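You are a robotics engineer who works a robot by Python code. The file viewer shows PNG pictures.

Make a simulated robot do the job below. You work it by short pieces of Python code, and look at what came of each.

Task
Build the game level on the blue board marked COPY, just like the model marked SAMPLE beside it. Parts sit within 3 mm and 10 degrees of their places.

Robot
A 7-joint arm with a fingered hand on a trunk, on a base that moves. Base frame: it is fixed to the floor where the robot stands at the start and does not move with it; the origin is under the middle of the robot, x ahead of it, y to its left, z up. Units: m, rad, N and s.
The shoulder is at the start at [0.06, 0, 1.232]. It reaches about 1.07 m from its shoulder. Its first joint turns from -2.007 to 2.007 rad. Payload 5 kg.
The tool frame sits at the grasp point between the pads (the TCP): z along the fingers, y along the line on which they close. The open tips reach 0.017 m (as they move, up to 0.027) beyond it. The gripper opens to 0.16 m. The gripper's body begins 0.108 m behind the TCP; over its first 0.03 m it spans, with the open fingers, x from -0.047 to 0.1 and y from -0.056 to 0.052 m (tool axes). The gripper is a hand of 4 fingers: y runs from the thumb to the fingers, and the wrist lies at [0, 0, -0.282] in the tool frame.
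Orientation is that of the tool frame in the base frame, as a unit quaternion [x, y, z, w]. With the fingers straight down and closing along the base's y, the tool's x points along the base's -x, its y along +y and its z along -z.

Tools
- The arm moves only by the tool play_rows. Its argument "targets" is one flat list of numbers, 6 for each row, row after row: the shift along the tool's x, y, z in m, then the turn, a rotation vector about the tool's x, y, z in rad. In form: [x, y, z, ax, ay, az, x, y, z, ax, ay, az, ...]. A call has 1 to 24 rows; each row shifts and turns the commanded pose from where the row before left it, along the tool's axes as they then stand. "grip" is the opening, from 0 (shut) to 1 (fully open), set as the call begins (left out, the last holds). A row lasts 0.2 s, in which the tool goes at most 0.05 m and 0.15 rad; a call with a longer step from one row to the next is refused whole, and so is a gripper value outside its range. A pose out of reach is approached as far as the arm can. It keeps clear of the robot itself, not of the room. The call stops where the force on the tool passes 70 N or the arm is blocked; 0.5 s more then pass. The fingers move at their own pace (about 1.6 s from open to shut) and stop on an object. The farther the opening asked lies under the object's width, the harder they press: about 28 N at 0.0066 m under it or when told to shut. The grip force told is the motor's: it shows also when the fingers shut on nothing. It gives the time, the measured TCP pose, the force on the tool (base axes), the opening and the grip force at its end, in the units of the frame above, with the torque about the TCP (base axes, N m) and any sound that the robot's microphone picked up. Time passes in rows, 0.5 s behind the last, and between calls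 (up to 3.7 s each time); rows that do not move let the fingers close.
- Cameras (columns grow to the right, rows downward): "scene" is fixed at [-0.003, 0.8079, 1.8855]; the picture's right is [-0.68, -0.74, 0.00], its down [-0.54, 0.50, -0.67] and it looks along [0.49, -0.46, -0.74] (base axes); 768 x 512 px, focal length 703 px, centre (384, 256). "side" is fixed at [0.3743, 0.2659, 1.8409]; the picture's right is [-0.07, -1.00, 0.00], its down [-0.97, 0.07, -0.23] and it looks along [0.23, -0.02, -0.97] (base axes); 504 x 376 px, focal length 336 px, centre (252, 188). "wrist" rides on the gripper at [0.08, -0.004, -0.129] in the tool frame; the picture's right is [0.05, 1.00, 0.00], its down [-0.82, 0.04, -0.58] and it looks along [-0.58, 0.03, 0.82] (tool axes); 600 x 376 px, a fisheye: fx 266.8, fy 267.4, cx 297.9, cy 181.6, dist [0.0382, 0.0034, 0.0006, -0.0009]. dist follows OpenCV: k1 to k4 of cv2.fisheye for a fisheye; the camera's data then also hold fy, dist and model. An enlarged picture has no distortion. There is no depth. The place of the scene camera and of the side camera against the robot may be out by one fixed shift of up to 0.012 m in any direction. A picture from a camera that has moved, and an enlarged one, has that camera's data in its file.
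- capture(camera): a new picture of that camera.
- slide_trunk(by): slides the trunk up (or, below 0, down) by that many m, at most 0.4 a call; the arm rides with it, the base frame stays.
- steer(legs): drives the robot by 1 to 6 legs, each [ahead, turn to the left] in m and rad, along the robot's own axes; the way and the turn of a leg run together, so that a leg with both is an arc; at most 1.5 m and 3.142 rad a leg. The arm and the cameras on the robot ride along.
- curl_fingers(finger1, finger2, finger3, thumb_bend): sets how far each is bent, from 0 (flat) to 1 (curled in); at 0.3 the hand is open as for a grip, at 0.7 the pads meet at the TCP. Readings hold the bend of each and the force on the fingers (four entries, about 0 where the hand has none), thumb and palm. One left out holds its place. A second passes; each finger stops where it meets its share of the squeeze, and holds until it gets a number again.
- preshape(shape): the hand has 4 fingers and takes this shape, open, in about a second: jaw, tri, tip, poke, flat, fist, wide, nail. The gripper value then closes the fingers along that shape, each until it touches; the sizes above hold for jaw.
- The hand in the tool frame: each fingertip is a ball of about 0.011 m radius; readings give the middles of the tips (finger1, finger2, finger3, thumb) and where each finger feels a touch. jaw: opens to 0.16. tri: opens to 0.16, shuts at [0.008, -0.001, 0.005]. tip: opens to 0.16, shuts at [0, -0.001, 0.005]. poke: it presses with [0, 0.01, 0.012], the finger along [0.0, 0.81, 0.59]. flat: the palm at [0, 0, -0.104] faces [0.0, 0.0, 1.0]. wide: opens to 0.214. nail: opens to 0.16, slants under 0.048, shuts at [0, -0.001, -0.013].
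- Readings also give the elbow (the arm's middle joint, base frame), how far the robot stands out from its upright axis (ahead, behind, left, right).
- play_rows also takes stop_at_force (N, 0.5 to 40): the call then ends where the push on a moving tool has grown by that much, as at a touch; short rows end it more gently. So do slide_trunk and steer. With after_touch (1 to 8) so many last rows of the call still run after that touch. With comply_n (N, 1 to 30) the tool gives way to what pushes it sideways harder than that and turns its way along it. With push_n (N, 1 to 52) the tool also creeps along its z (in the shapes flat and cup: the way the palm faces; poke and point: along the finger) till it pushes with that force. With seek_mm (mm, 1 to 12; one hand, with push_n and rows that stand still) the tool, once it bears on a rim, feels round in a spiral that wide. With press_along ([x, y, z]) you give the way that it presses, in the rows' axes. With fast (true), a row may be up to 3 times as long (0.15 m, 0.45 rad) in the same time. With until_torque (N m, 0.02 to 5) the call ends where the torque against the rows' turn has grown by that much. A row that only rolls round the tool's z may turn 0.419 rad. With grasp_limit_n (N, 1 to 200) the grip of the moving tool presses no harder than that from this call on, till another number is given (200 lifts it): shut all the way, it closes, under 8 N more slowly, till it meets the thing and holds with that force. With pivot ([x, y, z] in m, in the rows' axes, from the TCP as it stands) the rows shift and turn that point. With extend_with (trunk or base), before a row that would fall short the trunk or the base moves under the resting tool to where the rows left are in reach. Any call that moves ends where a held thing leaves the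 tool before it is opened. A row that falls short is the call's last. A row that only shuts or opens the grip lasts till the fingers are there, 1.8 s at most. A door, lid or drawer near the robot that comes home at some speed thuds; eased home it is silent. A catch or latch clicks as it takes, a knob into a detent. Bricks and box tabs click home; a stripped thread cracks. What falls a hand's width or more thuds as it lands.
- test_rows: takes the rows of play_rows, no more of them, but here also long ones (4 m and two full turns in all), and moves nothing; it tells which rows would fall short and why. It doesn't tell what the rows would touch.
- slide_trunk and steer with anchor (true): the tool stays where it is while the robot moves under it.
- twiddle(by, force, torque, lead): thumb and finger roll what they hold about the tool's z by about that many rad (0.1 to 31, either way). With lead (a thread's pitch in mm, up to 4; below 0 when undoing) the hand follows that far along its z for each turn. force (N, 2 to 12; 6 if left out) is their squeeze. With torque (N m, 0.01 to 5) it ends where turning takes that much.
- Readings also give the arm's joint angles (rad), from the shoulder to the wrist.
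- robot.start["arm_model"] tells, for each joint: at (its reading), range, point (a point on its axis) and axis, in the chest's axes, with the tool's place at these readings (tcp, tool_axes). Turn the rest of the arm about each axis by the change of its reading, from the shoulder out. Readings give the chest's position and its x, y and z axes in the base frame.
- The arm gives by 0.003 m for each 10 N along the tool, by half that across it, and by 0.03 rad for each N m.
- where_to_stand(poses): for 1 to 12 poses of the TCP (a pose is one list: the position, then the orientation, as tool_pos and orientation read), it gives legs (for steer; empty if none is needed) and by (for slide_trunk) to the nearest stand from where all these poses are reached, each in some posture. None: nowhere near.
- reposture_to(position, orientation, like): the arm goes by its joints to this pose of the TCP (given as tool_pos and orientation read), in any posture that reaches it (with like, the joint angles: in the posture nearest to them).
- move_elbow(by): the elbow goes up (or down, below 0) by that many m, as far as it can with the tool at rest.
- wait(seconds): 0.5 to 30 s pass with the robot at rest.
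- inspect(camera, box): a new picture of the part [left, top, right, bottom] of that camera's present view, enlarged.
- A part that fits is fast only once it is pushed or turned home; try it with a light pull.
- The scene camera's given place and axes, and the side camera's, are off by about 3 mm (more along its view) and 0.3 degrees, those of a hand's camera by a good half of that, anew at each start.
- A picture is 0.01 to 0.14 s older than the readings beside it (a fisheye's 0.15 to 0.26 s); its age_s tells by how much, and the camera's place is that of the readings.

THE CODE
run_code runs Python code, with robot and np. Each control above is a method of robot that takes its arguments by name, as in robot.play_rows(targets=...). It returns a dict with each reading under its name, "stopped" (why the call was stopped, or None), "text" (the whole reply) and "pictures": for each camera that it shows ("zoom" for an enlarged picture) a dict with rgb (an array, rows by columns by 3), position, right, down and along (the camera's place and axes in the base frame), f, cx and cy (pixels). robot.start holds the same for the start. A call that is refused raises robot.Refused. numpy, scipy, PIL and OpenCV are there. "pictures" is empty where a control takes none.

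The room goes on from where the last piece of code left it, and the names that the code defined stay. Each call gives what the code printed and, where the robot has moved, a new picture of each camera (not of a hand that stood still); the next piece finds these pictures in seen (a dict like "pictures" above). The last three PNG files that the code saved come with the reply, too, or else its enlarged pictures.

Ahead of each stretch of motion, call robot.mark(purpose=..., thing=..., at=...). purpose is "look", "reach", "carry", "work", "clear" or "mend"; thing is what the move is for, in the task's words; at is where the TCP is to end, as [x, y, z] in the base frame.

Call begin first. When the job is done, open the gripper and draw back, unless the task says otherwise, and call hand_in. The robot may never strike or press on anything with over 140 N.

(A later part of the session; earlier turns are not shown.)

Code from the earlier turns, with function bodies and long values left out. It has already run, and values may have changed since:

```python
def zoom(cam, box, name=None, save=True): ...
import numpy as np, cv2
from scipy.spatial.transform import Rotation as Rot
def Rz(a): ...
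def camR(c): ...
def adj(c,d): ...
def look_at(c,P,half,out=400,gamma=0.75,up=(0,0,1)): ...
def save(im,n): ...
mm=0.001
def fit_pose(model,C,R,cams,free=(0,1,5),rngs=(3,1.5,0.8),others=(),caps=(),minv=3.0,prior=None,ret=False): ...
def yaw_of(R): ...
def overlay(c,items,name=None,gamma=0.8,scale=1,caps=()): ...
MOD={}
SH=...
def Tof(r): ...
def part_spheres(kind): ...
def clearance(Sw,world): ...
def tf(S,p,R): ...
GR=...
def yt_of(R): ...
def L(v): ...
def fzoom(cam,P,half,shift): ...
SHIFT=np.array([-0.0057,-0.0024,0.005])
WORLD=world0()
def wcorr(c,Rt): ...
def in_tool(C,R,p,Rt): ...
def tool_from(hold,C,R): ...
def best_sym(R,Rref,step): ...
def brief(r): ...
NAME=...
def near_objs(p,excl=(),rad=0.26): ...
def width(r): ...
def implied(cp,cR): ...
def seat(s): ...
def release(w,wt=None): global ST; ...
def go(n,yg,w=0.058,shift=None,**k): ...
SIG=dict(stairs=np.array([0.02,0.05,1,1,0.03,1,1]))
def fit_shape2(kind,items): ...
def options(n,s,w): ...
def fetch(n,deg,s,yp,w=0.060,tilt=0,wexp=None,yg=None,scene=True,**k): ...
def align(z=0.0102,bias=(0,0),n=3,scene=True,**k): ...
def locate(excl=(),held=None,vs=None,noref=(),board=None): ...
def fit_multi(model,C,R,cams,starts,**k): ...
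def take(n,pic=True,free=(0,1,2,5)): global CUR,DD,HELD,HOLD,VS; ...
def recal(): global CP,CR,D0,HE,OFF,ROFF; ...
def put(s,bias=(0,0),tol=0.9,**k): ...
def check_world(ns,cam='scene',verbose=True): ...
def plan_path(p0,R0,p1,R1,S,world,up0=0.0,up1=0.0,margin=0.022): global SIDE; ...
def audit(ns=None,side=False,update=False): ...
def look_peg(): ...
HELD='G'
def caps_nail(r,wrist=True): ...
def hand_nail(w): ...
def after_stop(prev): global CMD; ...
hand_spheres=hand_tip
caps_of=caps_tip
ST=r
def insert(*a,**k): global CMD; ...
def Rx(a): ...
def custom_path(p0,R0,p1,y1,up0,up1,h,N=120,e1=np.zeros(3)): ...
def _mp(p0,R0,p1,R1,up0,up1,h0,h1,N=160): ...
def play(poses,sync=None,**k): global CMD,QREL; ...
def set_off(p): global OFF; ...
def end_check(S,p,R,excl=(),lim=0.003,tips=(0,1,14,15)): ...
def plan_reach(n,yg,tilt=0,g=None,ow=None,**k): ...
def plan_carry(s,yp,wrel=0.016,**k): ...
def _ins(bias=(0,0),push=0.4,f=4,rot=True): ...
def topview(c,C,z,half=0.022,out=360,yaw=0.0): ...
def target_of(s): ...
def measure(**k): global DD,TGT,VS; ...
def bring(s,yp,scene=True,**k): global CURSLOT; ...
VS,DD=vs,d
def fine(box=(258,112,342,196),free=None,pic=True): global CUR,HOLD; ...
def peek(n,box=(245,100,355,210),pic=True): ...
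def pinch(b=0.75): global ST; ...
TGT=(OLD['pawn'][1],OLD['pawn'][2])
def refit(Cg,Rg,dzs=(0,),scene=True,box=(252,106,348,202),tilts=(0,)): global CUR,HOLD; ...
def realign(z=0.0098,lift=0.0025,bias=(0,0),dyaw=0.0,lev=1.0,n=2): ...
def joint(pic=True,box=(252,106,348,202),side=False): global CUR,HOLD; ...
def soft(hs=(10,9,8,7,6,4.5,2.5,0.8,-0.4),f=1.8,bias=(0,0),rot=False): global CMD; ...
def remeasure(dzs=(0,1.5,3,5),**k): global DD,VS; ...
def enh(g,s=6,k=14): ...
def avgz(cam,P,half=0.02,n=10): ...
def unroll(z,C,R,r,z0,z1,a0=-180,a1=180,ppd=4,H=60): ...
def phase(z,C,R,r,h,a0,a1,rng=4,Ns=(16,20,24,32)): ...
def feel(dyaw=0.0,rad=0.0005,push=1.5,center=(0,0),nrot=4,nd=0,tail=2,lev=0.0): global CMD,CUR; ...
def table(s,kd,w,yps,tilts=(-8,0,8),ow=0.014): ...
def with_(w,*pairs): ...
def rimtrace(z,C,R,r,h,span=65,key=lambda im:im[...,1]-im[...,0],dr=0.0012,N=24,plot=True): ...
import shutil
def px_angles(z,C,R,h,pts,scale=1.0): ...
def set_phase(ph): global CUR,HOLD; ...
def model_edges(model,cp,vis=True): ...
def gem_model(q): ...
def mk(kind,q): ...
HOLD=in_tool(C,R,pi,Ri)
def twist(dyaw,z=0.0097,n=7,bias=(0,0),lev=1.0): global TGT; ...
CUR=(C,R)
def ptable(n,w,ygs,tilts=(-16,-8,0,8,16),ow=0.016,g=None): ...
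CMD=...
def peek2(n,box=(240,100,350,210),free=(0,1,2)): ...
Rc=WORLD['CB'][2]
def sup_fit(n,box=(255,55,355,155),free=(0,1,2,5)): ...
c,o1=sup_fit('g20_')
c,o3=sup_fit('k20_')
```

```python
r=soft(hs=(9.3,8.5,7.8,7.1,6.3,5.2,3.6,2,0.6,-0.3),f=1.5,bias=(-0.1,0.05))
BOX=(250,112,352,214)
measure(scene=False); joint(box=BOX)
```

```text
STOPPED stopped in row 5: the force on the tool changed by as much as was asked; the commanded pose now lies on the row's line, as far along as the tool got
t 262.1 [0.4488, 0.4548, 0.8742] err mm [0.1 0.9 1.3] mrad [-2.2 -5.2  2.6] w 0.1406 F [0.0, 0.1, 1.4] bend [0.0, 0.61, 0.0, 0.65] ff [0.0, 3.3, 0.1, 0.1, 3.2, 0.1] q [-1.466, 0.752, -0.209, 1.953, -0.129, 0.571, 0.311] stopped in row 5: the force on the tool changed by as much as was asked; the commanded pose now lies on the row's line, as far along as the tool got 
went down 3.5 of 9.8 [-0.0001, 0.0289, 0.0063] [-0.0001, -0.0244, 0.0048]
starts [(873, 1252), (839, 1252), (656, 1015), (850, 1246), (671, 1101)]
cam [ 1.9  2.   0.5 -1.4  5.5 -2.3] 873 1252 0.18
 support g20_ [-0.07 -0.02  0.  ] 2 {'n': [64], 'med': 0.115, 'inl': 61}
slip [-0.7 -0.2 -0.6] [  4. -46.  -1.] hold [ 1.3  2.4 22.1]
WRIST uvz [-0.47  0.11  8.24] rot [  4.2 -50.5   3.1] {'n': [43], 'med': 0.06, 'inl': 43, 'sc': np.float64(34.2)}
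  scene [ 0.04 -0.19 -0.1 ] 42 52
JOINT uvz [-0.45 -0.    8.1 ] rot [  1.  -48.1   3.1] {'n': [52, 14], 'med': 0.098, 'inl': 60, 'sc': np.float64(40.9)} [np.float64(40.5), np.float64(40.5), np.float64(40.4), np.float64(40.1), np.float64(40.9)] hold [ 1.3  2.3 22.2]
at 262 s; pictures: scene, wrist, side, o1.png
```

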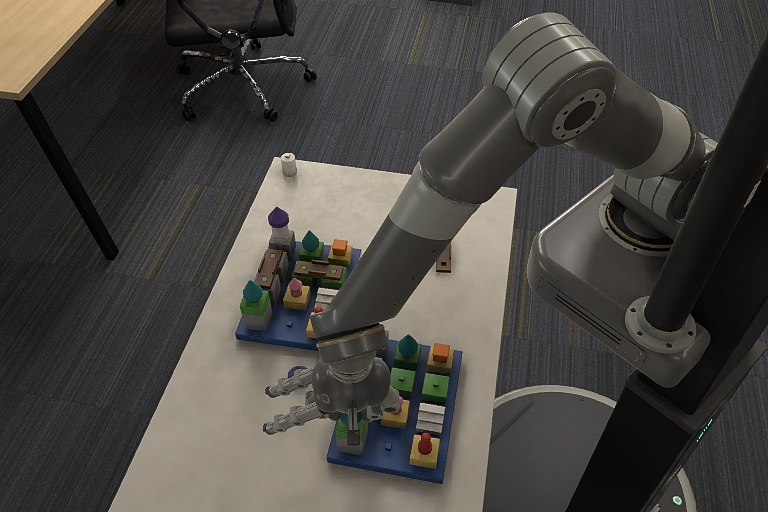

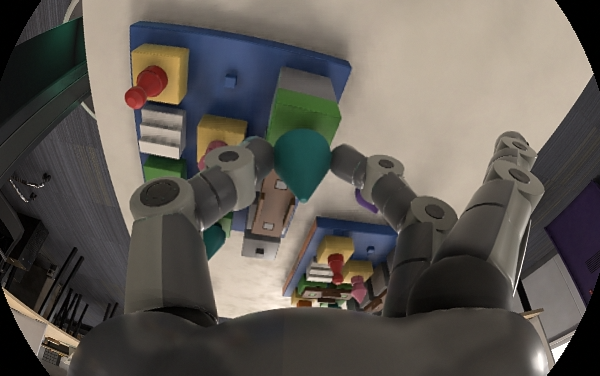

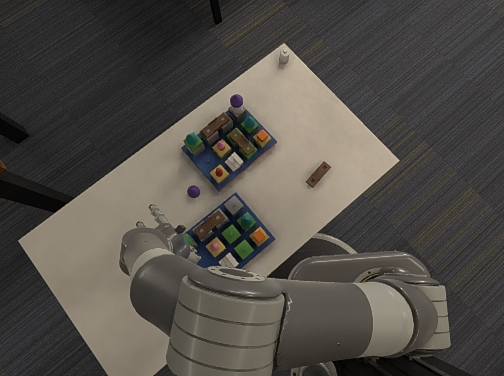

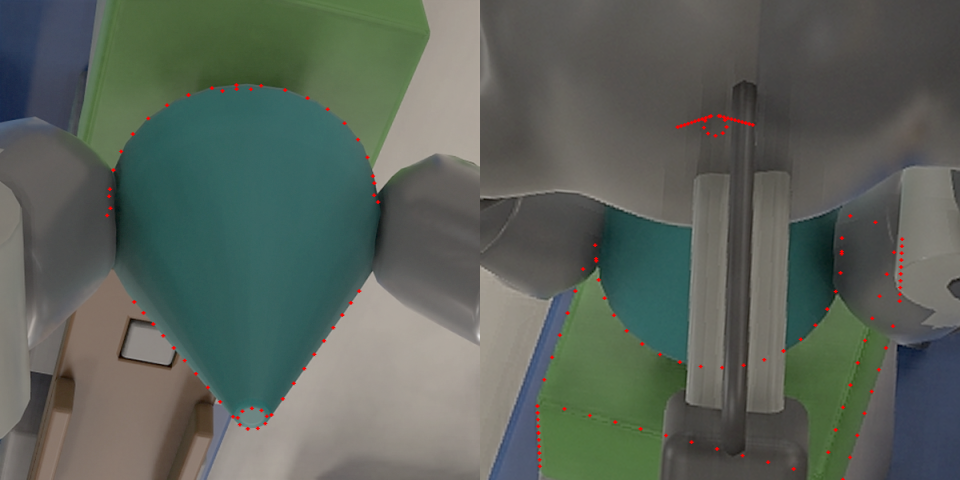

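```python
robot.mark(purpose='work',thing=NAME['tree'],at=L(CMD[0]))
def step(deg,push=1.2,lev=1.0,bias=(0,0),gain=1.0):
    global TGT
    e=(CUR[0]-TGT[0])@Rc*1000
    dz=feel(np.radians(deg),center=((bias[0]-e[0])*gain,(bias[1]-e[1])*gain),nrot=3,lev=lev,push=push)
    TGT=(TGT[0],best_sym(TGT[1],CUR[1],0)); measure(scene=False); joint(box=BOX); return dz
dz=step(15)
```

```text
yaw 63 SANK -0.1 err mm [-0.8 -0.   1.3] mrad [ 0.9 -4.9  5.2] [0.7, 0.7, 0.2] [0.0, 0.02, 0.01] [-0.0001, 0.0289, 0.0063] [-0.0001, -0.0244, 0.0048] 
starts [(792, 1078), (779, 1084), (799, 1079), (793, 1080), (753, 1091)]
cam [-0.   2.4  0.7 -4.1  2.6 -4.8] 799 1079 0.173
 support g20_ [ 0.12 -0.11  0.  ] -3 {'n': [58], 'med': 0.098, 'inl': 63}
slip [ 0.8  0.1 -0.2] [-4. 41.  1.] hold [ 2.1  2.5 22.1]
WRIST uvz [-0.04  0.39  7.67] rot [-17.6  36.4  -2.3] {'n': [49], 'med': 0.069, 'inl': 47, 'sc': np.float64(35.8)}
  scene [ 0.18 -0.14  0.12] 51 66
JOINT uvz [-0.13  0.23  7.71] rot [-20.5  37.9  -2.4] {'n': [52, 23], 'med': 0.08, 'inl': 70, 'sc': np.float64(48.6)} [np.float64(48.5), np.float64(48.5), np.float64(48.6), np.float64(48.5), np.float64(48.3)] hold [ 2.3  2.4 22. ]
at 263 s; pictures: scene, wrist, side, o1.png
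```

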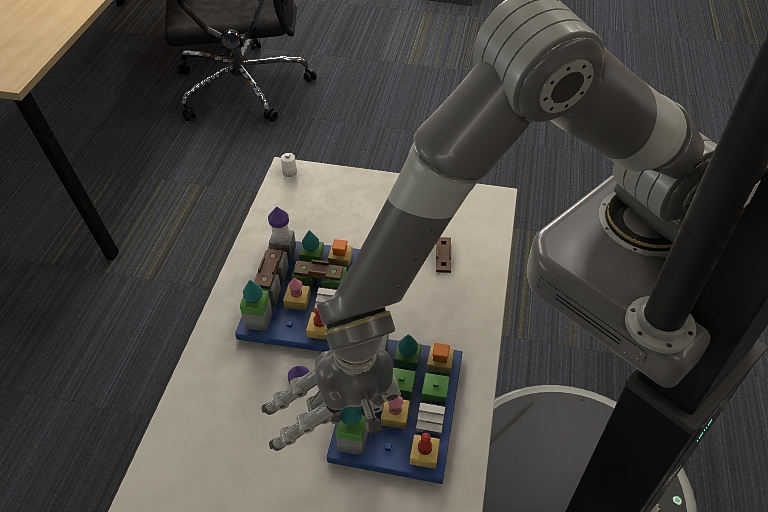

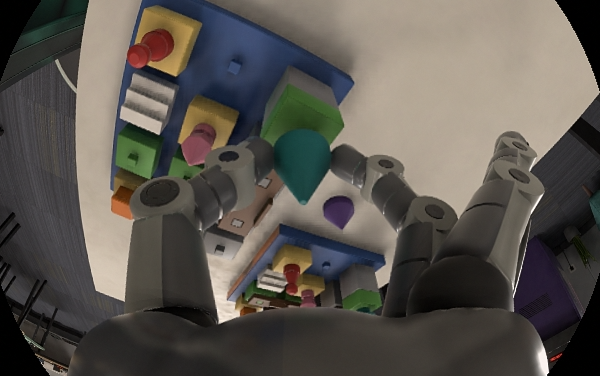

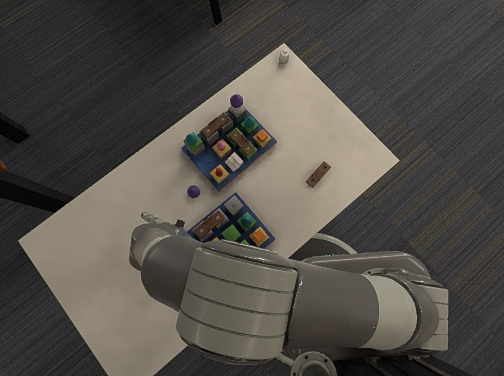

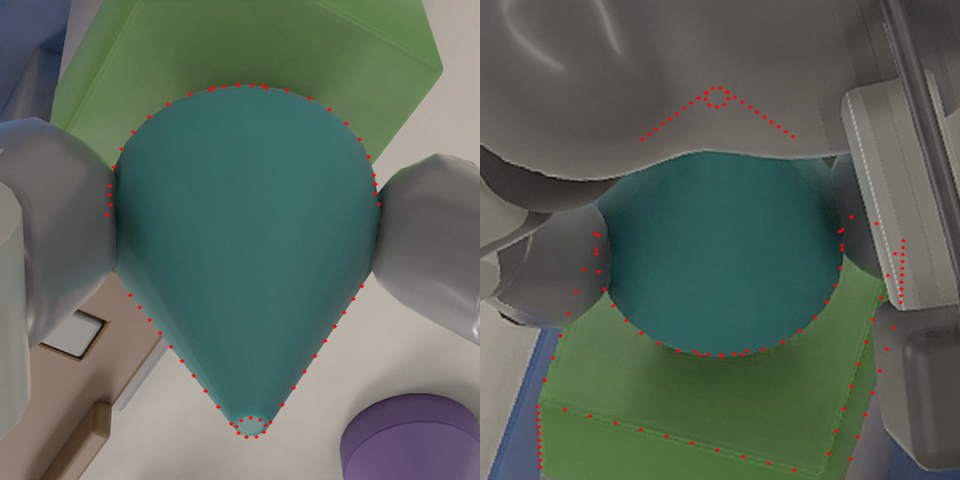

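```python
def step(deg,push=1.5,bias=(0,0),h=0.017,tail=2):
    global TGT
    C,R=CUR; e=(C+Rz(np.radians(deg))@R[:,2]*h-TGT[0])@Rc*1000
    dz=feel(np.radians(deg),center=(bias[0]-e[0],bias[1]-e[1]),nrot=3,lev=0,push=push,tail=tail)
    TGT=(TGT[0],best_sym(TGT[1],CUR[1],0)); p,Rt=Tof(ST)
    measure(scene=False); joint(box=BOX); print('pinch point',((CUR[0]+CUR[1][:,2]*h-TGT[0])@Rc*1000).round(2)); return dz
dz=step(15)
```

```text
yaw 78 SANK 2.4 err mm [0.5 1.5 1.3] mrad [-2.3 -1.8 -0.4] [0.0, -0.5, -0.7] [0.0, 0.01, 0.01] [-0.0001, 0.0289, 0.0063] [-0.0001, -0.0244, 0.0048] 
starts [(716, 1011), (743, 1020), (381, 614), (733, 1022), (400, 635)]
cam [ 0.8  1.8  2.6 -2.4  0.2 -0. ] 743 1020 0.177
 support g20_ [0.22 0.02 0.  ] 1 {'n': [64], 'med': 0.069, 'inl': 69}
slip [-0.1  0.   0.1] [ 3. -5. -0.] hold [ 2.1  2.4 22.1]
WRIST uvz [-0.06  0.    6.99] rot [-25.   25.3   0.1] {'n': [48], 'med': 0.065, 'inl': 46, 'sc': np.float64(35.7)}
  scene [ 0.11 -0.31  0.04] 62 73
JOINT uvz [-0.16 -0.02  7.12] rot [-21.9  26.3   0.1] {'n': [53, 11], 'med': 0.073, 'inl': 58, 'sc': np.float64(42.6)} [np.float64(42.0), np.float64(42.6), np.float64(42.3), np.float64(41.9), np.float64(41.9)] hold [ 2.2  2.4 22. ]
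pinch point [ 0.28  0.35 24.11]
at 264 s; pictures: scene, wrist, side, o1.png
```

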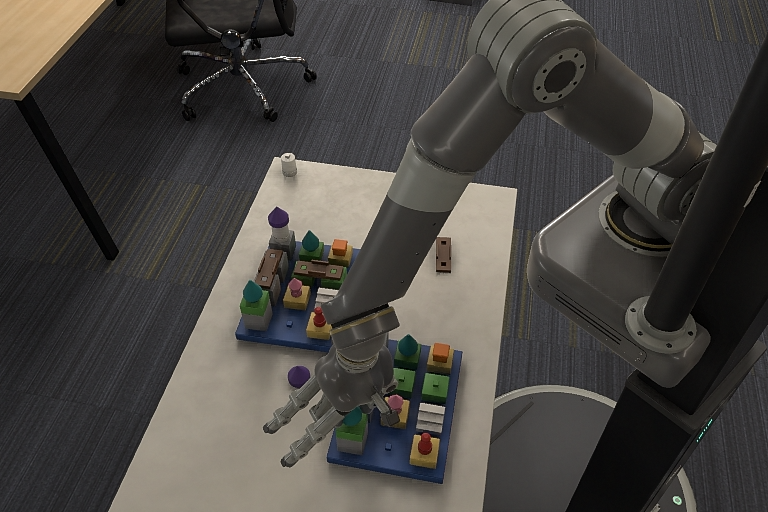

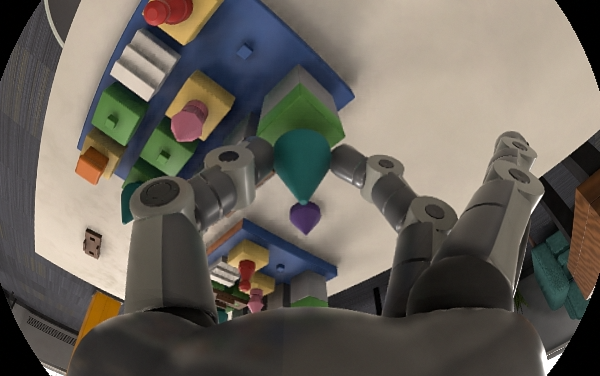

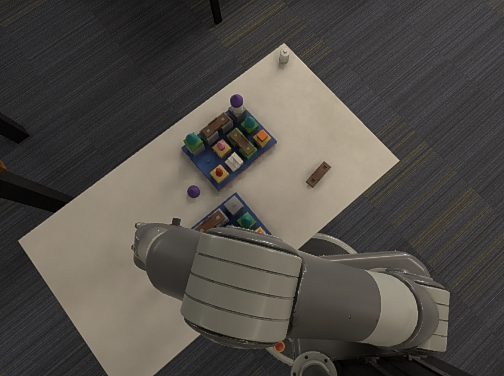

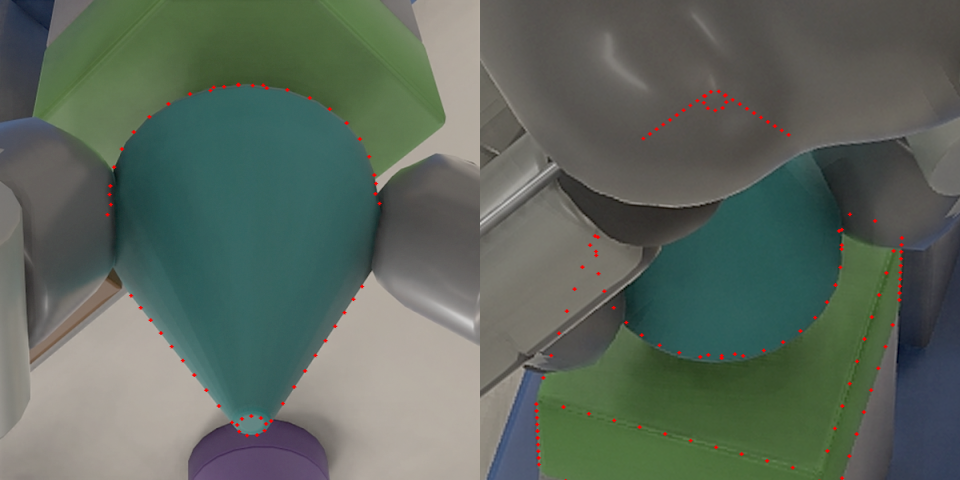

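```python
robot.mark(purpose='work',thing=NAME['tree'],at=L(CMD[0]-[0,0,0.005]))
r=soft(hs=(6,4.6,3.3,2.2,1.2,0.4,-0.3),f=2.5,bias=(-0.2,-0.2))
measure(scene=False); joint(box=BOX)
```

```text
STOPPED stopped in row 8: the force on the tool changed by as much as was asked; the commanded pose now lies on the row's line, as far along as the tool got
t 266.5 [0.4521, 0.452, 0.8664] err mm [1.1 0.  1.3] mrad [-2.4 -3.8 -2.4] w 0.1406 F [0.0, 0.0, 0.6] bend [0.0, 0.61, 0.0, 0.65] ff [0.0, 3.1, 0.1, 0.1, 3.2, 0.1] q [-1.304, 0.726, -0.054, 2.021, -0.264, 0.419, -0.052] stopped in row 8: the force on the tool changed by as much as was asked; the commanded pose now lies on the row's line, as far along as the tool got 
went down 5.5 of 7.1 [-0.0001, 0.0289, 0.0063] [-0.0001, -0.0244, 0.0048]
starts [(670, 981), (672, 978), (685, 984), (671, 984), (671, 987)]
cam [-1.1  0.6 -0.3 -4.6 -3.6  1.9] 685 984 0.193
 support g20_ [0.13 0.09 0.  ] -10 {'n': [62], 'med': 0.098, 'inl': 62}
slip [-0.8  0.1 -1. ] [  4. -41.  -1.] hold [ 1.4  2.5 21. ]
WRIST uvz [-0.26  0.08  0.9 ] rot [ 3.3 -9.4  0.2] {'n': [45], 'med': 0.042, 'inl': 41, 'sc': np.float64(35.1)}
  scene [-0.27 -0.39 -0.13] 46 59
JOINT uvz [-0.08  0.1   0.72] rot [  0.6 -10.4   0.3] {'n': [48, 15], 'med': 0.056, 'inl': 58, 'sc': np.float64(42.3)} [np.float64(41.7), np.float64(42.3), np.float64(41.8), np.float64(41.9), np.float64(41.8)] hold [ 1.3  2.4 21.2]
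at 267 s; pictures: scene, wrist, side, o1.png
```

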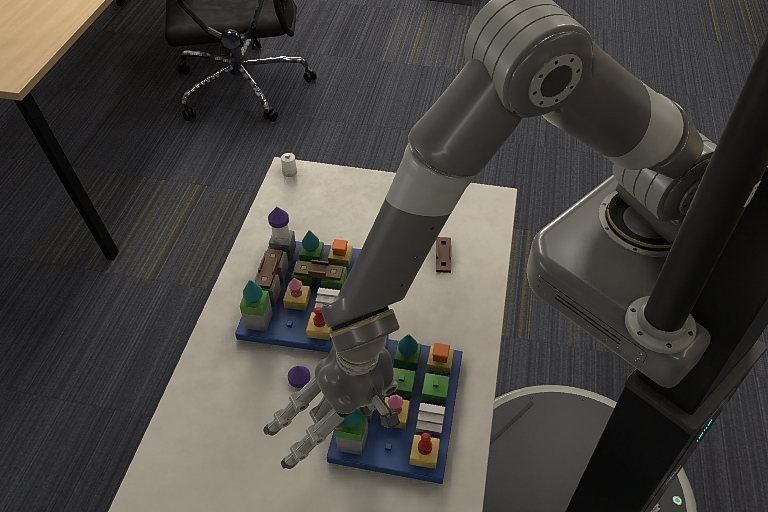

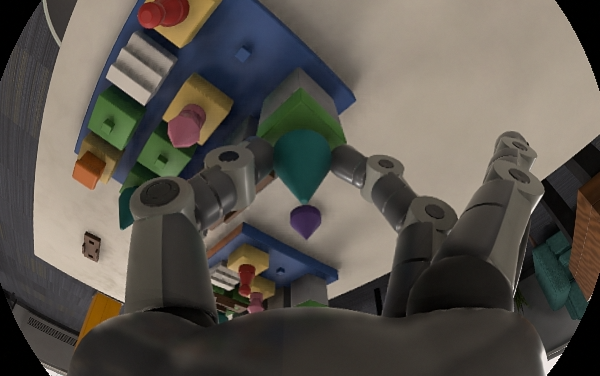

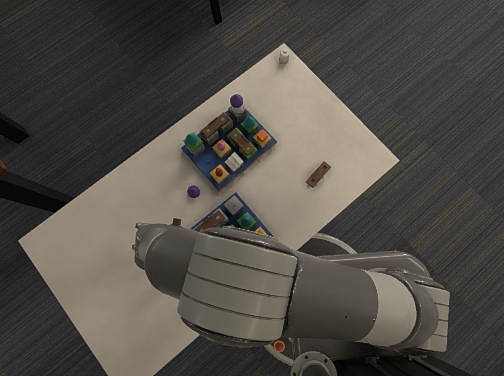

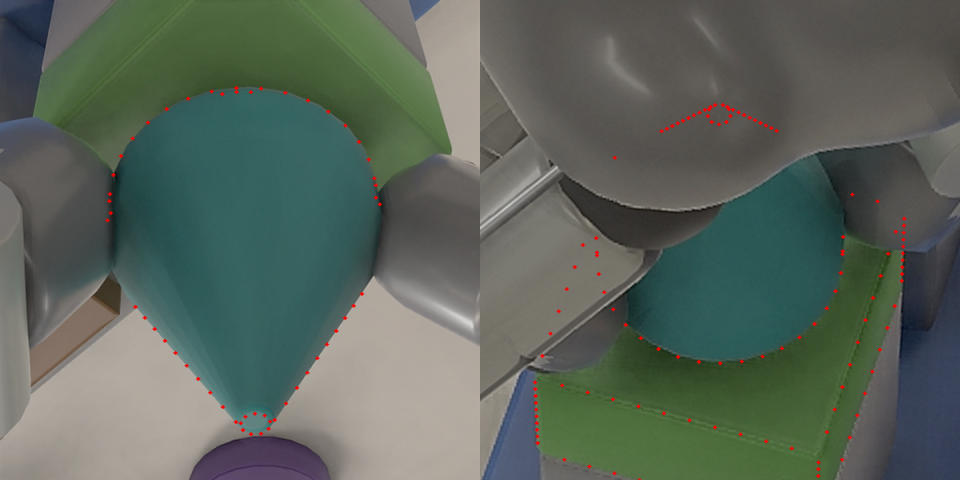

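```python
seat('t20')
ptable('tower',WORLD,[34,49,64,79,94,109],tilts=(-28,-24,-20,-16),ow=0.022,g=(0.034,0.027))
GR['tower']=(0.034,0.027)
print('place'); table('tower','tower',WORLD,[36,51,66,81,96,111],(-24,-20,-16),ow=0.022)
C,R=WORLD['tower'][1:]; zs=[fzoom(c_,C+[0,0,0.025],0.05,SHIFT) for c_ in ('scene','side')]
C2,R2,info=fit_pose(MOD['tower'],C,R,zs,free=(0,1,5),rngs=(1.5,1,0.7),minv=1.5); print((C2-C)*1000,np.degrees(yaw_of(R2)),info,np.degrees(yaw_of(WORLD['k23_'][2])))
save(np.hstack([overlay(look_at(k_,C+[0,0,0.025],0.04,500,1.0),[WORLD['tower']],gamma=1.0) for k_ in zs]),'o1.png')
```

```text
34.0 ['108.7 SB    #64 0.807', '119.5 SB    #64 0.811', '130.6 SB    #64 0.816', '141.8 SB    #64 0.821'] q 22
  49.0 [' 94.7 S_roof#64 0.777', '100.7 S_roof#64 0.785', '130.3 SB    #64 0.794', '141.6 SB    #64 0.804'] q 38
  64.0 ['118.2 SB    #64 0.752', '128.6 SB    #64 0.764', '139.2 SB    #64 0.776', '150.0 SB    #64 0.790'] q 54
  79.0 ['135.9 SB    #64 0.735', '145.2 SB    #64 0.749', '150.2 SB    #30 0.765', '152.1 SB    #29 0.781'] q 71
  94.0 ['124.2 SB    #28 0.729', '124.3 SB    #28 0.744', '124.6 SB    #28 0.760', '125.1 SB    #28 0.777'] q 87
 109.0 ['106.4 SB    #28 0.732', '106.5 SB    #28 0.747', '106.8 SB    #28 0.762', '107.2 SB    #28 0.779'] q 104
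place
  36.0 ['  5.0 t13_   0.472', '  5.1 t13_   0.462', '  5.1 t13_   0.454'] q -21
  51.0 ['  6.4 t13_   0.444', '  7.0 t13_   0.438', '  7.7 t13_   0.434'] q -7
  66.0 [' 14.7 t13_   0.415', ' 15.9 t13_   0.414', ' 17.0 t13_   0.414'] q 8
  81.0 [' 21.1 bb_    0.386', ' 21.1 bb_    0.390', ' 21.0 bb_    0.395'] q 24
  96.0 ['  9.6 bb_    0.360', ' 11.0 bb_    0.369', ' 12.6 bb_    0.378'] q 41
 111.0 ['  7.9 k21_   0.340', ' 10.2 k21_   0.352', ' 11.9 bb_    0.366'] q 58
[-0.0113  0.0462  0.    ] -56.57142202290952 {'n': [113, 114], 'med': 0.137, 'inl': 165} 38.0146840714326
at 267 s; pictures: o1.png
```

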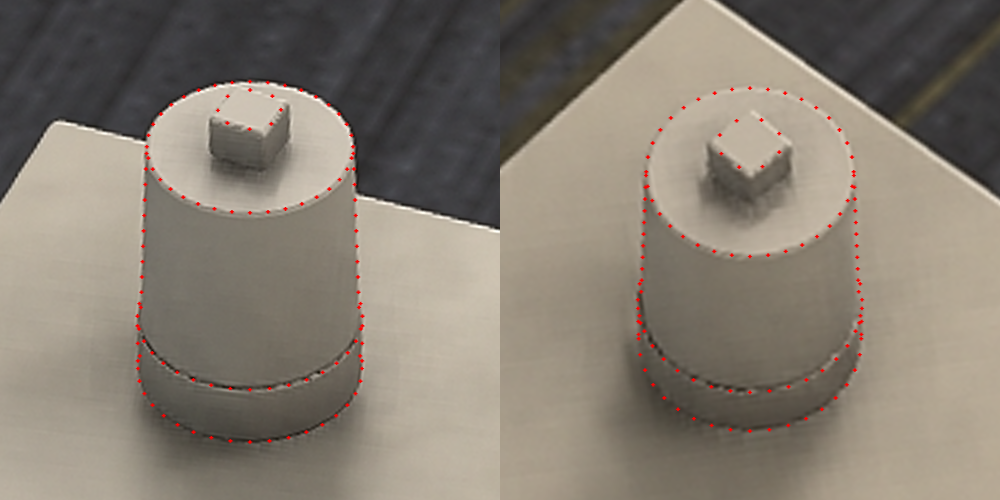

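```python
poses,pg=go('tower',np.radians(78),w=0.058,tilt=-23,up0=0.04,up1=0.02,margin=0.04)
S=hand_spheres(0.058)[0]; cl=[clearance(tf(S,*P_),WORLD) for P_ in poses]; print([(round(c[0]*1000),c[1]) for c in cl])
assert min(c[0] for c in cl[3:-4])>0.028
release(0.058)
robot.mark(purpose='reach',thing=NAME['tower'],at=L(pg))
r=play(poses+[poses[-1]],test=False); brief(r); print(r.get('touch'))
q,C,R=peek2('tower',box=(235,85,365,215),free=(0,1,2,5))
_=audit(['t20_','g20_','k20_'])
```

```text
reach tower h (0.14, 0.19, 0) rows 23 zmax 0.984 end clearance (np.float64(0.1462839283635473), 'SB')
[(7, 't20_'), (16, 't20_'), (33, 't20_'), (62, 't20_'), (98, 't20_'), (182, 'CB'), (188, 'CB'), (195, 'SB'), (195, 'SB'), (193, 'SB'), (76, 'S_t20'), (79, 'S_t20'), (53, 'S_roof'), (40, 'S_roof'), (54, 'S_roof'), (59, 'S_roof'), (79, 'S_roof'), (104, 'S_roof'), (73, 'tower'), (40, 'tower'), (14, 'tower'), (12, 'tower'), (12, 'tower')]
open [-0.0003, 0.0404, 0.0064] [0.0003, -0.0399, 0.004] [0.1, 0.0, 0.0, 0.1, 0.0, 0.1]
  raw err mm [-0.3  0.1  3.8] mrad [ 2.3 -3.9 -4.7]
t 272.8 [1.1042, 0.0935, 0.786] err mm [-0.2  0.1  2.3] mrad [ 1.4 -2.3 -2.8] w 0.1577 F [0.9, 0.5, 1.2] bend [0.0, 0.55, 0.0, 0.55] ff [0.0, 0.1, 0.0, 0.0, 0.0, 0.0] q [-0.169, 1.429, -0.023, 0.78, -0.4, 0.656, -1.183]  
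None
seen [-3.6  0.3 -2.2] {'n': [109], 'med': 0.077, 'inl': 96, 'sc': np.float64(71.8)} grasp point in tool [5.8 0.5 8.3] [[0.03, 0.1257, -0.0172], [-0.0003, 0.0404, 0.0064], [-0.03, 0.1269, -0.017], [-0.0001, -0.0411, 0.0038]]
t20_ stored [-0.4  0.   0. ] seen [0.  0.5 0. ] yaw -14.9 {'n': [54], 'med': 0.085, 'inl': 50}
g20_ stored [-0.3 -0.1  0. ] seen [-0.4  0.4  0. ] yaw -0.6 {'n': [77], 'med': 0.05, 'inl': 70}
k20_ stored [0.  0.4 0. ] seen [-0.5  0.2  0. ] yaw 0.1 {'n': [52], 'med': 0.045, 'inl': 47}
at 273 s; pictures: scene, wrist, side, o1.png
```

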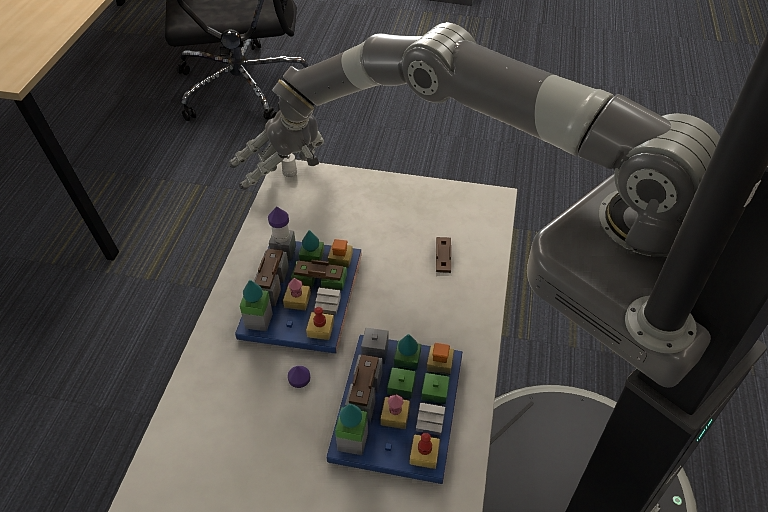

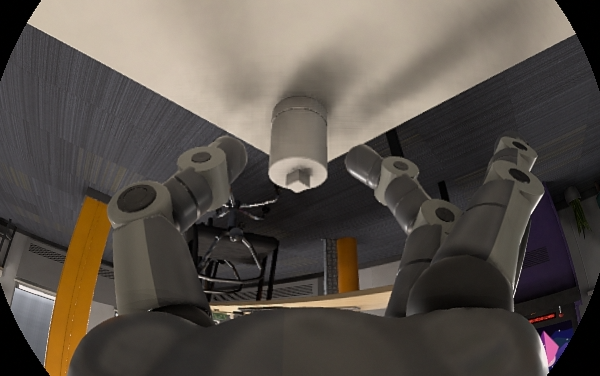

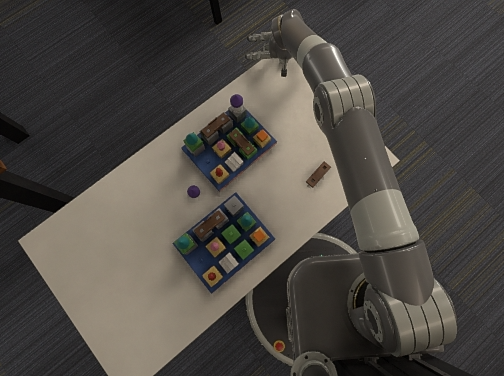

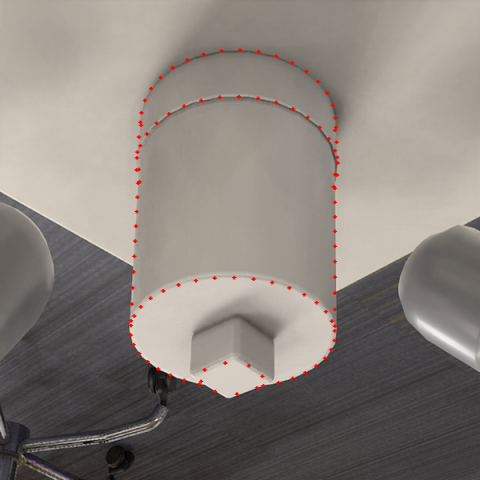

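```python
d=CMD[1]@(q-np.array([0,-0.0005,0.005])); print(d*1000)
p1=CMD[0]+d*np.array([0.92,0.92,0.9])
robot.mark(purpose='reach',thing=NAME['tower'],at=L(p1))
r=play([(CMD[0]+(p1-CMD[0])*0.7,CMD[1]),(p1,CMD[1])],test=False); brief(r)
q,C,R=peek2('tower',box=(235,85,365,215),free=(0,1,2,5))
e=Tof(ST)[1]@(q-np.array([0,0,0.005])); print('left',e*1000); assert abs(e@np.array([np.cos(np.radians(168)),np.sin(np.radians(168)),0]))<0.0025
r=pinch(); WORLD['tower']=(MOD['tower'],C,R)
info=take('tower')
```

```text
[-3.7736  1.8807 -5.2996]
t 273.4 [1.1017, 0.0942, 0.7816] err mm [ 0.8 -1.   2.6] mrad [ 1.4 -2.3 -2.8] w 0.1577 F [-1.0, 0.3, -0.1] bend [0.0, 0.55, 0.0, 0.55] ff [0.0, 0.0, 0.0, 0.1, 0.0, 0.0] q [-0.175, 1.428, -0.026, 0.796, -0.398, 0.639, -1.168]  
seen [-3.5  0.2 -2. ] {'n': [108], 'med': 0.08, 'inl': 99, 'sc': np.float64(71.9)} grasp point in tool [ 0.7 -1.1  5.6] [[0.03, 0.1257, -0.0172], [-0.0003, 0.0404, 0.0064], [-0.03, 0.1269, -0.017], [-0.0001, -0.0411, 0.0038]]
left [-0.6245 -0.9591 -0.8783]
t 274.7 [1.1018, 0.0942, 0.7817] err mm [ 0.9 -1.   2.7] mrad [ 1.4 -2.3 -2.8] w 0.141 F [0.09, -0.31, -0.14] bend [0.0, 0.62, 0.0, 0.64] ff [0.0, 4.4, 0.1, 0.0, 4.6, 0.0] q [-0.175, 1.428, -0.026, 0.796, -0.398, 0.639, -1.169]  
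[-0.0003, 0.0278, 0.0055] [0.0001, -0.025, 0.0053] [None, [0.0, 0.0207, 0.0048], None, [0.0001, -0.0142, 0.0052]]
moved [1.5 2.3 0.8] [ 0.  0. 29.] {'n': [97], 'med': 0.114, 'inl': 78, 'sc': np.float64(51.7)} hold [10.3  1.4 30.2]
at 275 s; pictures: scene, wrist, side, o1.png
```

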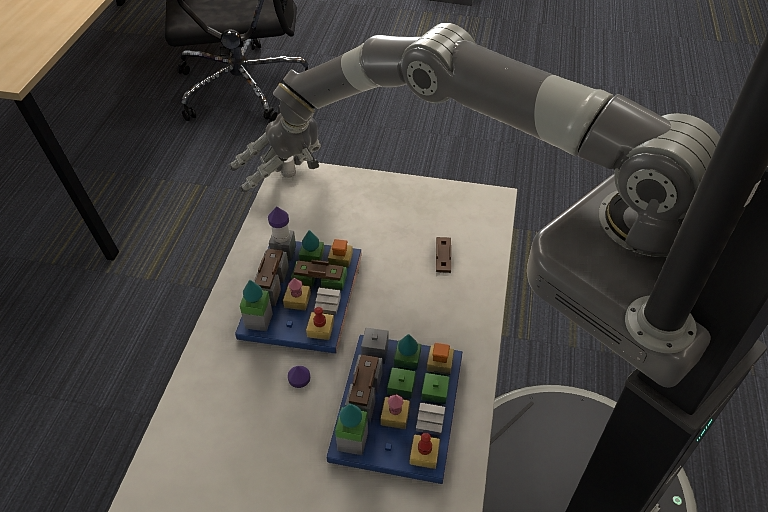

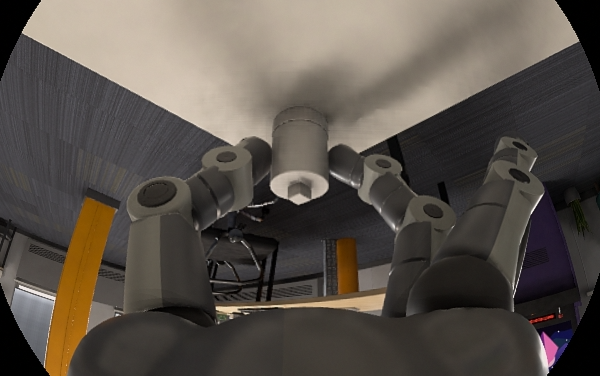

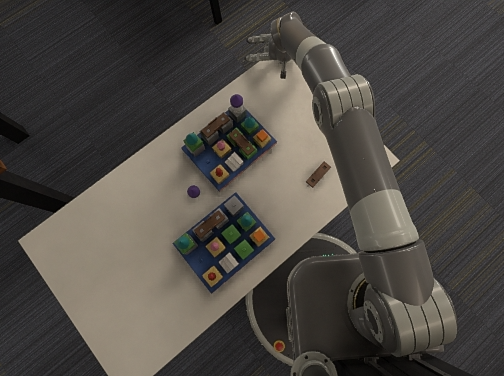

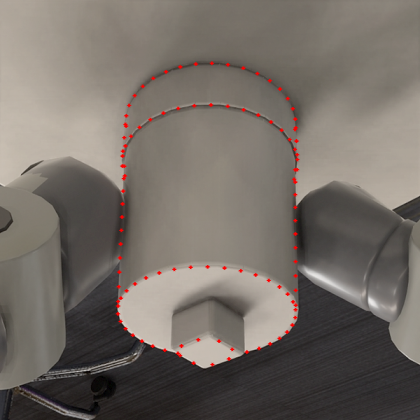

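```python
p,Rt=Tof(ST); zt=wcorr(zoom('wrist',[248,102,352,206]),Rt); caps=[(a,b-0.002) for a,b in caps_of(ST)]; C,R=CUR
SIG['tower']=np.array([0.3,0.5,0.3,0.3,0.5]); Cf,Rf=C2,R2
for it_ in range(3):
    (C,R,info),sc=fit_multi(MOD['tower'],C,R,[zt],[np.zeros(3)]+([Rt[:,2]*a*mm for a in (1,-1)] if it_==0 else []),free=range(6),caps=caps,rngs=(1.2,0.8,0.5),minv=1.2)
    print(C,round(np.degrees(yaw_of(R)),1),(Rot.from_matrix(R@Rz(yaw_of(R)).T).as_rotvec()*1000).round(0),info)
    q,it=fit_shape2('tower',[[C,R,[zt],caps],[Cf,Rf,zs,[]]]); SH['tower']=list(q); MOD['tower']=mk('tower',q); C,R=it[0][:2]; Cf,Rf=it[1][:2]
(C,R,info),sc=fit_multi(MOD['tower'],C,R,[zt],[np.zeros(3)],free=range(6),caps=caps,rngs=(0.8,0.5),minv=1.2)
print(C,round(np.degrees(yaw_of(R)),1),(Rot.from_matrix(R@Rz(yaw_of(R)).T).as_rotvec()*1000).round(0),info)
d=R.T@(zt['position']-C); a0=np.degrees(np.arctan2(d[1],d[0]))
print(phase(zt,C,R,q[3]*mm,q[4]*mm,a0-70,a0+70,rng=4),phase(zt,C,R,q[0]*mm,0,a0-60,a0+60,rng=4),phase(zt,C,R,q[0]*mm,q[1]*mm,a0-60,a0+60,rng=4))
save(overlay(zt,[(MOD['tower'],C,R)],gamma=1.0,scale=1.5),'o1.png')
```

```text
[1.1044 0.0956 0.7501] -57.8 [-10. -17.   0.] {'n': [103], 'med': 0.123, 'inl': 92, 'sc': np.float64(57.4)}
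tower [18.09 11.09 17.59 16.38 46.41] -> [18.11 10.88 17.71 16.4  46.34] 0.6410838680871827
[1.1046 0.0956 0.7499] -57.2 [ -9. -12.   0.] {'n': [102], 'med': 0.107, 'inl': 97, 'sc': np.float64(60.7)}
tower [18.11 10.88 17.71 16.4  46.34] -> [18.13 10.83 17.76 16.45 46.29] 0.6549522249214836
[1.1047 0.0956 0.7498] -56.9 [-8. -9.  0.] {'n': [102], 'med': 0.102, 'inl': 96, 'sc': np.float64(62.9)}
tower [18.13 10.83 17.76 16.45 46.29] -> [18.14 10.8  17.76 16.5  46.28] 0.6567344021178982
[1.1048 0.0956 0.7497] -56.8 [-8. -6.  0.] {'n': [102], 'med': 0.096, 'inl': 98, 'sc': np.float64(64.2)}
[(16, 0.037, 3.7), (20, 0.017, 1.5), (24, 0.057, 11.7), (32, 0.024, 4.7)] [(16, 0.014, 17.6), (20, 0.012, 12.9), (24, 0.057, 11.9), (32, 0.004, 11.1)] [(16, 0.01, 16.5), (20, 0.016, 13.1), (24, 0.06, 11.9), (32, 0.01, 9.7)]
at 275 s; pictures: o1.png
```

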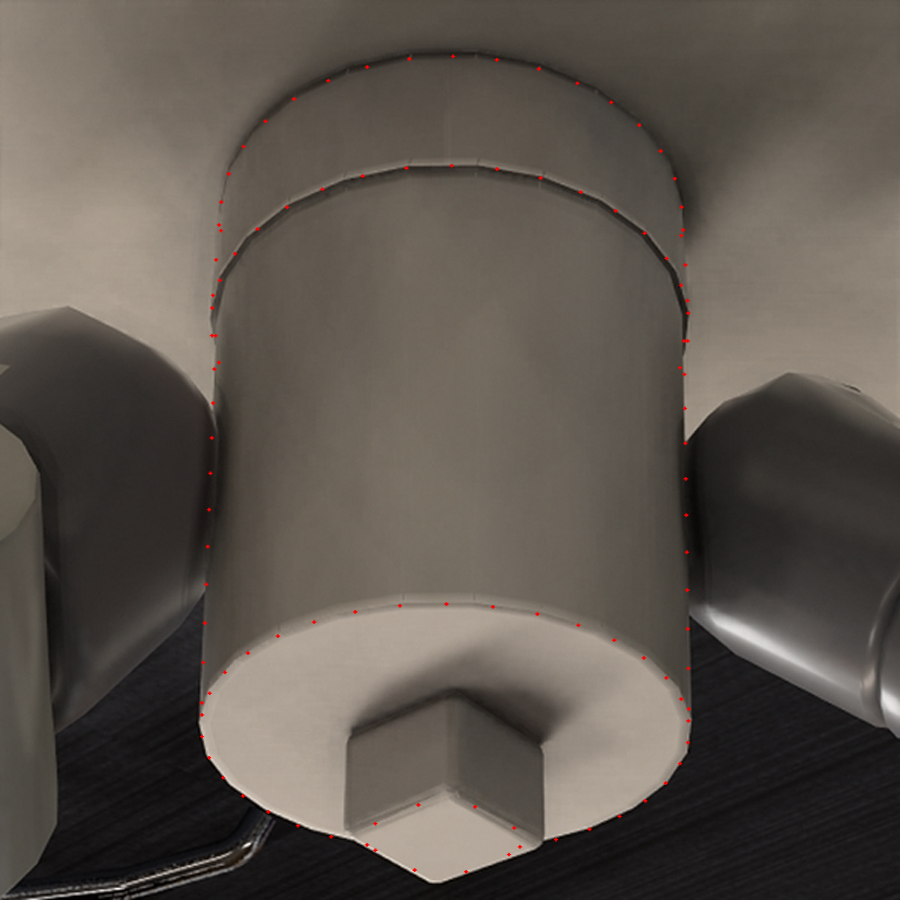

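```python
print(a0,MOD['tower'][1])
pg_=dict(MOD['tower'][1]); pg_.update(vert=True,bottom=True,n=8)
mt=[MOD['tower'][0],pg_]
zp=wcorr(zoom('wrist',[272,160,328,216]),Rt)
for dy in (-6,-3,0,3,6):
    (C3,R3,info),sc=fit_multi([pg_],C,R@Rz(np.radians(dy)),[zp],[np.zeros(3)],free=(0,1,5),rngs=(0.8,0.5,0.3),minv=1.2)
    print(dy,((C3-C)*1000).round(2),round(np.degrees(yaw_of(R3)),1),info)
save(overlay(zp,[([pg_],C3,R3)],gamma=1.0,scale=1.2),'o1.png')
```

```text
-132.73661772078043 {'t': 'b', 'c': array([0., 0., 0.]), 'hx': 0.0048, 'hy': 0.0048, 'z0': np.float64(0.04627605784866651), 'z1': np.float64(0.054176057848666505), 'r': 0.001, 'n': 2, 'bottom': False, 'vert': False, 'trim': 0.3}
-6 [0.09 0.31 0.  ] -57.5 {'n': [65], 'med': 0.072, 'inl': 65, 'sc': np.float64(48.2)}
-3 [0.06 0.28 0.  ] -54.0 {'n': [65], 'med': 0.083, 'inl': 64, 'sc': np.float64(44.0)}
0 [0.04 0.27 0.  ] -54.0 {'n': [65], 'med': 0.085, 'inl': 64, 'sc': np.float64(43.7)}
3 [0.01 0.25 0.  ] -54.0 {'n': [64], 'med': 0.088, 'inl': 64, 'sc': np.float64(43.5)}
6 [-0.01  0.23  0.  ] -54.0 {'n': [64], 'med': 0.087, 'inl': 64, 'sc': np.float64(43.3)}
at 275 s; pictures: o1.png
```

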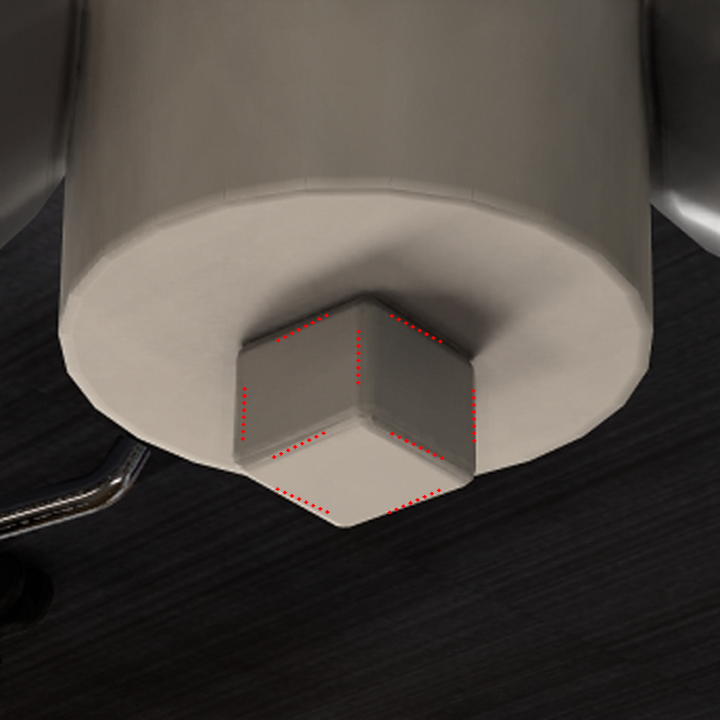

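```python
out=[]
for hx in (4.8,4.95,5.1):
  for rr in (0.5,0.8,1.1):
    for top in (7.6,7.9,8.2):
        pg2=dict(pg_); pg2.update(hx=hx*mm,hy=hx*mm,r=rr*mm,z1=pg_['z0']+top*mm,trim=0.15)
        (C3,R3,info),sc=fit_multi([pg2],C,R@Rz(np.radians(-2)),[zp],[np.zeros(3)],free=(0,1,5),rngs=(0.6,0.4,0.25),minv=1.2)
        out.append((info['sc'],hx,rr,top,round(np.degrees(yaw_of(R3)),1),((C3-C)*1000).round(2),pg2,C3,R3))
out.sort(key=lambda t:-t[0])
for o in out[:6]: print(o[:6])
save(overlay(zp,[([out[0][6]],*out[0][7:])],gamma=1.0,scale=1.2),'o1.png')
```

```text
(np.float64(62.0), 4.95, 0.8, 7.9, np.float64(-56.0), array([0.12, 0.04, 0.  ]))
(np.float64(59.0), 4.95, 0.8, 7.6, np.float64(-56.0), array([ 0.53, -0.02,  0.  ]))
(np.float64(58.8), 4.95, 0.8, 8.2, np.float64(-56.1), array([-0.45,  0.12,  0.  ]))
(np.float64(58.8), 5.1, 1.1, 7.9, np.float64(-56.1), array([0.25, 0.02, 0.  ]))
(np.float64(57.4), 4.8, 0.5, 7.6, np.float64(-55.8), array([0.37, 0.01, 0.  ]))
(np.float64(57.3), 4.95, 0.5, 7.6, np.float64(-56.0), array([ 0.53, -0.03,  0.  ]))
at 275 s; pictures: o1.png
```

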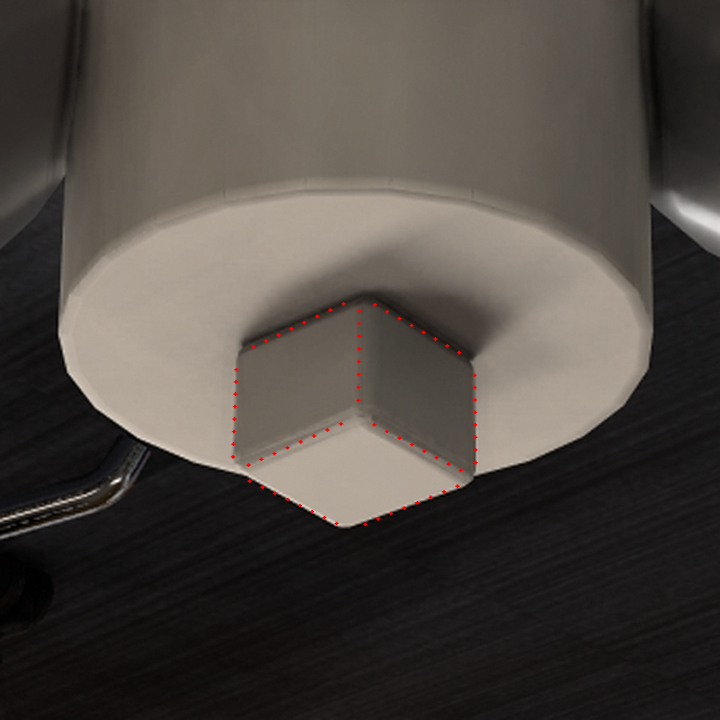

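```python
MOD['tower']=[MOD['tower'][0],out[0][6]]
(C,R,info),sc=fit_multi(MOD['tower'],C,Rz(np.radians(0.8))@R,[zt],[np.zeros(3)],free=range(6),caps=caps,rngs=(0.8,0.5),minv=1.2)
print(C,round(np.degrees(yaw_of(R)),1),(Rot.from_matrix(R@Rz(yaw_of(R)).T).as_rotvec()*1000).round(0),info)
HOLD=in_tool(C,R,*implied(zt['position'],camR(zt))); CUR=(C,R); CURSLOT='tower'
poses,pe=plan_carry('tower',81,target=target_of('tower'),up0=0.015,margin=0.04)
S=np.vstack([hand_spheres(0.036)[0],tf(part_spheres(HELD),*HOLD)])
cl=[clearance(tf(S,*P_),WORLD) for P_ in poses]; print([(round(c[0]*1000),c[1]) for c in cl])
assert min(c[0] for c in cl[2:-4])>0.028
robot.mark(purpose='carry',thing=NAME[HELD],at=L(pe))
r=play(poses+[poses[-1]]*3,test=False); brief(r); assert not r['stopped']
measure(scene=True); shutil.copy('o1.png','o2.png'); BOX=(245,96,355,206); joint(box=BOX)
```

```text
[1.1048 0.0956 0.7497] -55.8 [-8. -3. -0.] {'n': [166], 'med': 0.081, 'inl': 160, 'sc': np.float64(115.2)}
carry tower yaw 80.8 h (0.14, 0.1, 0.1) rows 19 zmax 0.923 seat clearance (np.float64(0.01562965806158345), 'k23_', np.int64(0))
  end (np.float64(0.02078478989533705), 'k23_', np.int64(0))
[(145, 'SB'), (151, 'SB'), (145, 'SB'), (131, 'SB'), (100, 'S_roof'), (68, 'S_roof'), (45, 'S_roof'), (42, 'S_roof'), (54, 'S_t13'), (65, 'S_roof'), (86, 'S_chest'), (94, 'S_chest'), (78, 'S_pawn'), (75, 'S_pawn'), (74, 'k23_'), (45, 'k23_'), (25, 'k23_'), (10, 'k23_'), (4, 'k23_')]
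  raw err mm [ 0.5 -0.2  1.3] mrad [-0.3  1.9  1.2]
t 279.2 [0.5596, 0.3038, 0.8652] err mm [ 0.3 -0.1  0.8] mrad [-0.2  1.1  0.7] w 0.1409 F [0.14, -0.1, -0.65] bend [0.0, 0.62, 0.0, 0.65] ff [0.0, 4.4, 0.0, 0.1, 4.5, 0.0] q [-1.623, 0.785, -0.571, 2.337, 0.122, 0.019, -0.326]  
starts [(478, 631), (467, 615), (468, 627), (485, 630), (464, 628)]
cam [ 0.  -0.8  1.1  2.7  1.4  0.7] 485 630 0.186
 support k23_ [0.21 0.07 0.  ] 5 {'n': [31], 'med': 0.052, 'inl': 34}
slip [0.1 1.1 0.2] [-3.  0. -2.] hold [10.   2.4 30.6]
WRIST uvz [-0.73  0.95 12.65] rot [0.4 2.8 1.1] {'n': [160], 'med': 0.089, 'inl': 154, 'sc': np.float64(109.1)}
SCENE uvz [-0.73  0.95 12.65] {'n': [0], 'med': 0.0, 'inl': 6}
  scene [ 0.22 -0.05  0.11] 32 34
JOINT uvz [-0.81  0.96 12.78] rot [2.1 2.  1.1] {'n': [163], 'med': 0.084, 'inl': 157, 'sc': np.float64(110.3)} [np.float64(110.1), np.float64(110.3), np.float64(110.1), np.float64(110.3), np.float64(109.3)] hold [10.   2.4 30.5]
at 279 s; pictures: scene, wrist, side, o2.png, o1.png
```

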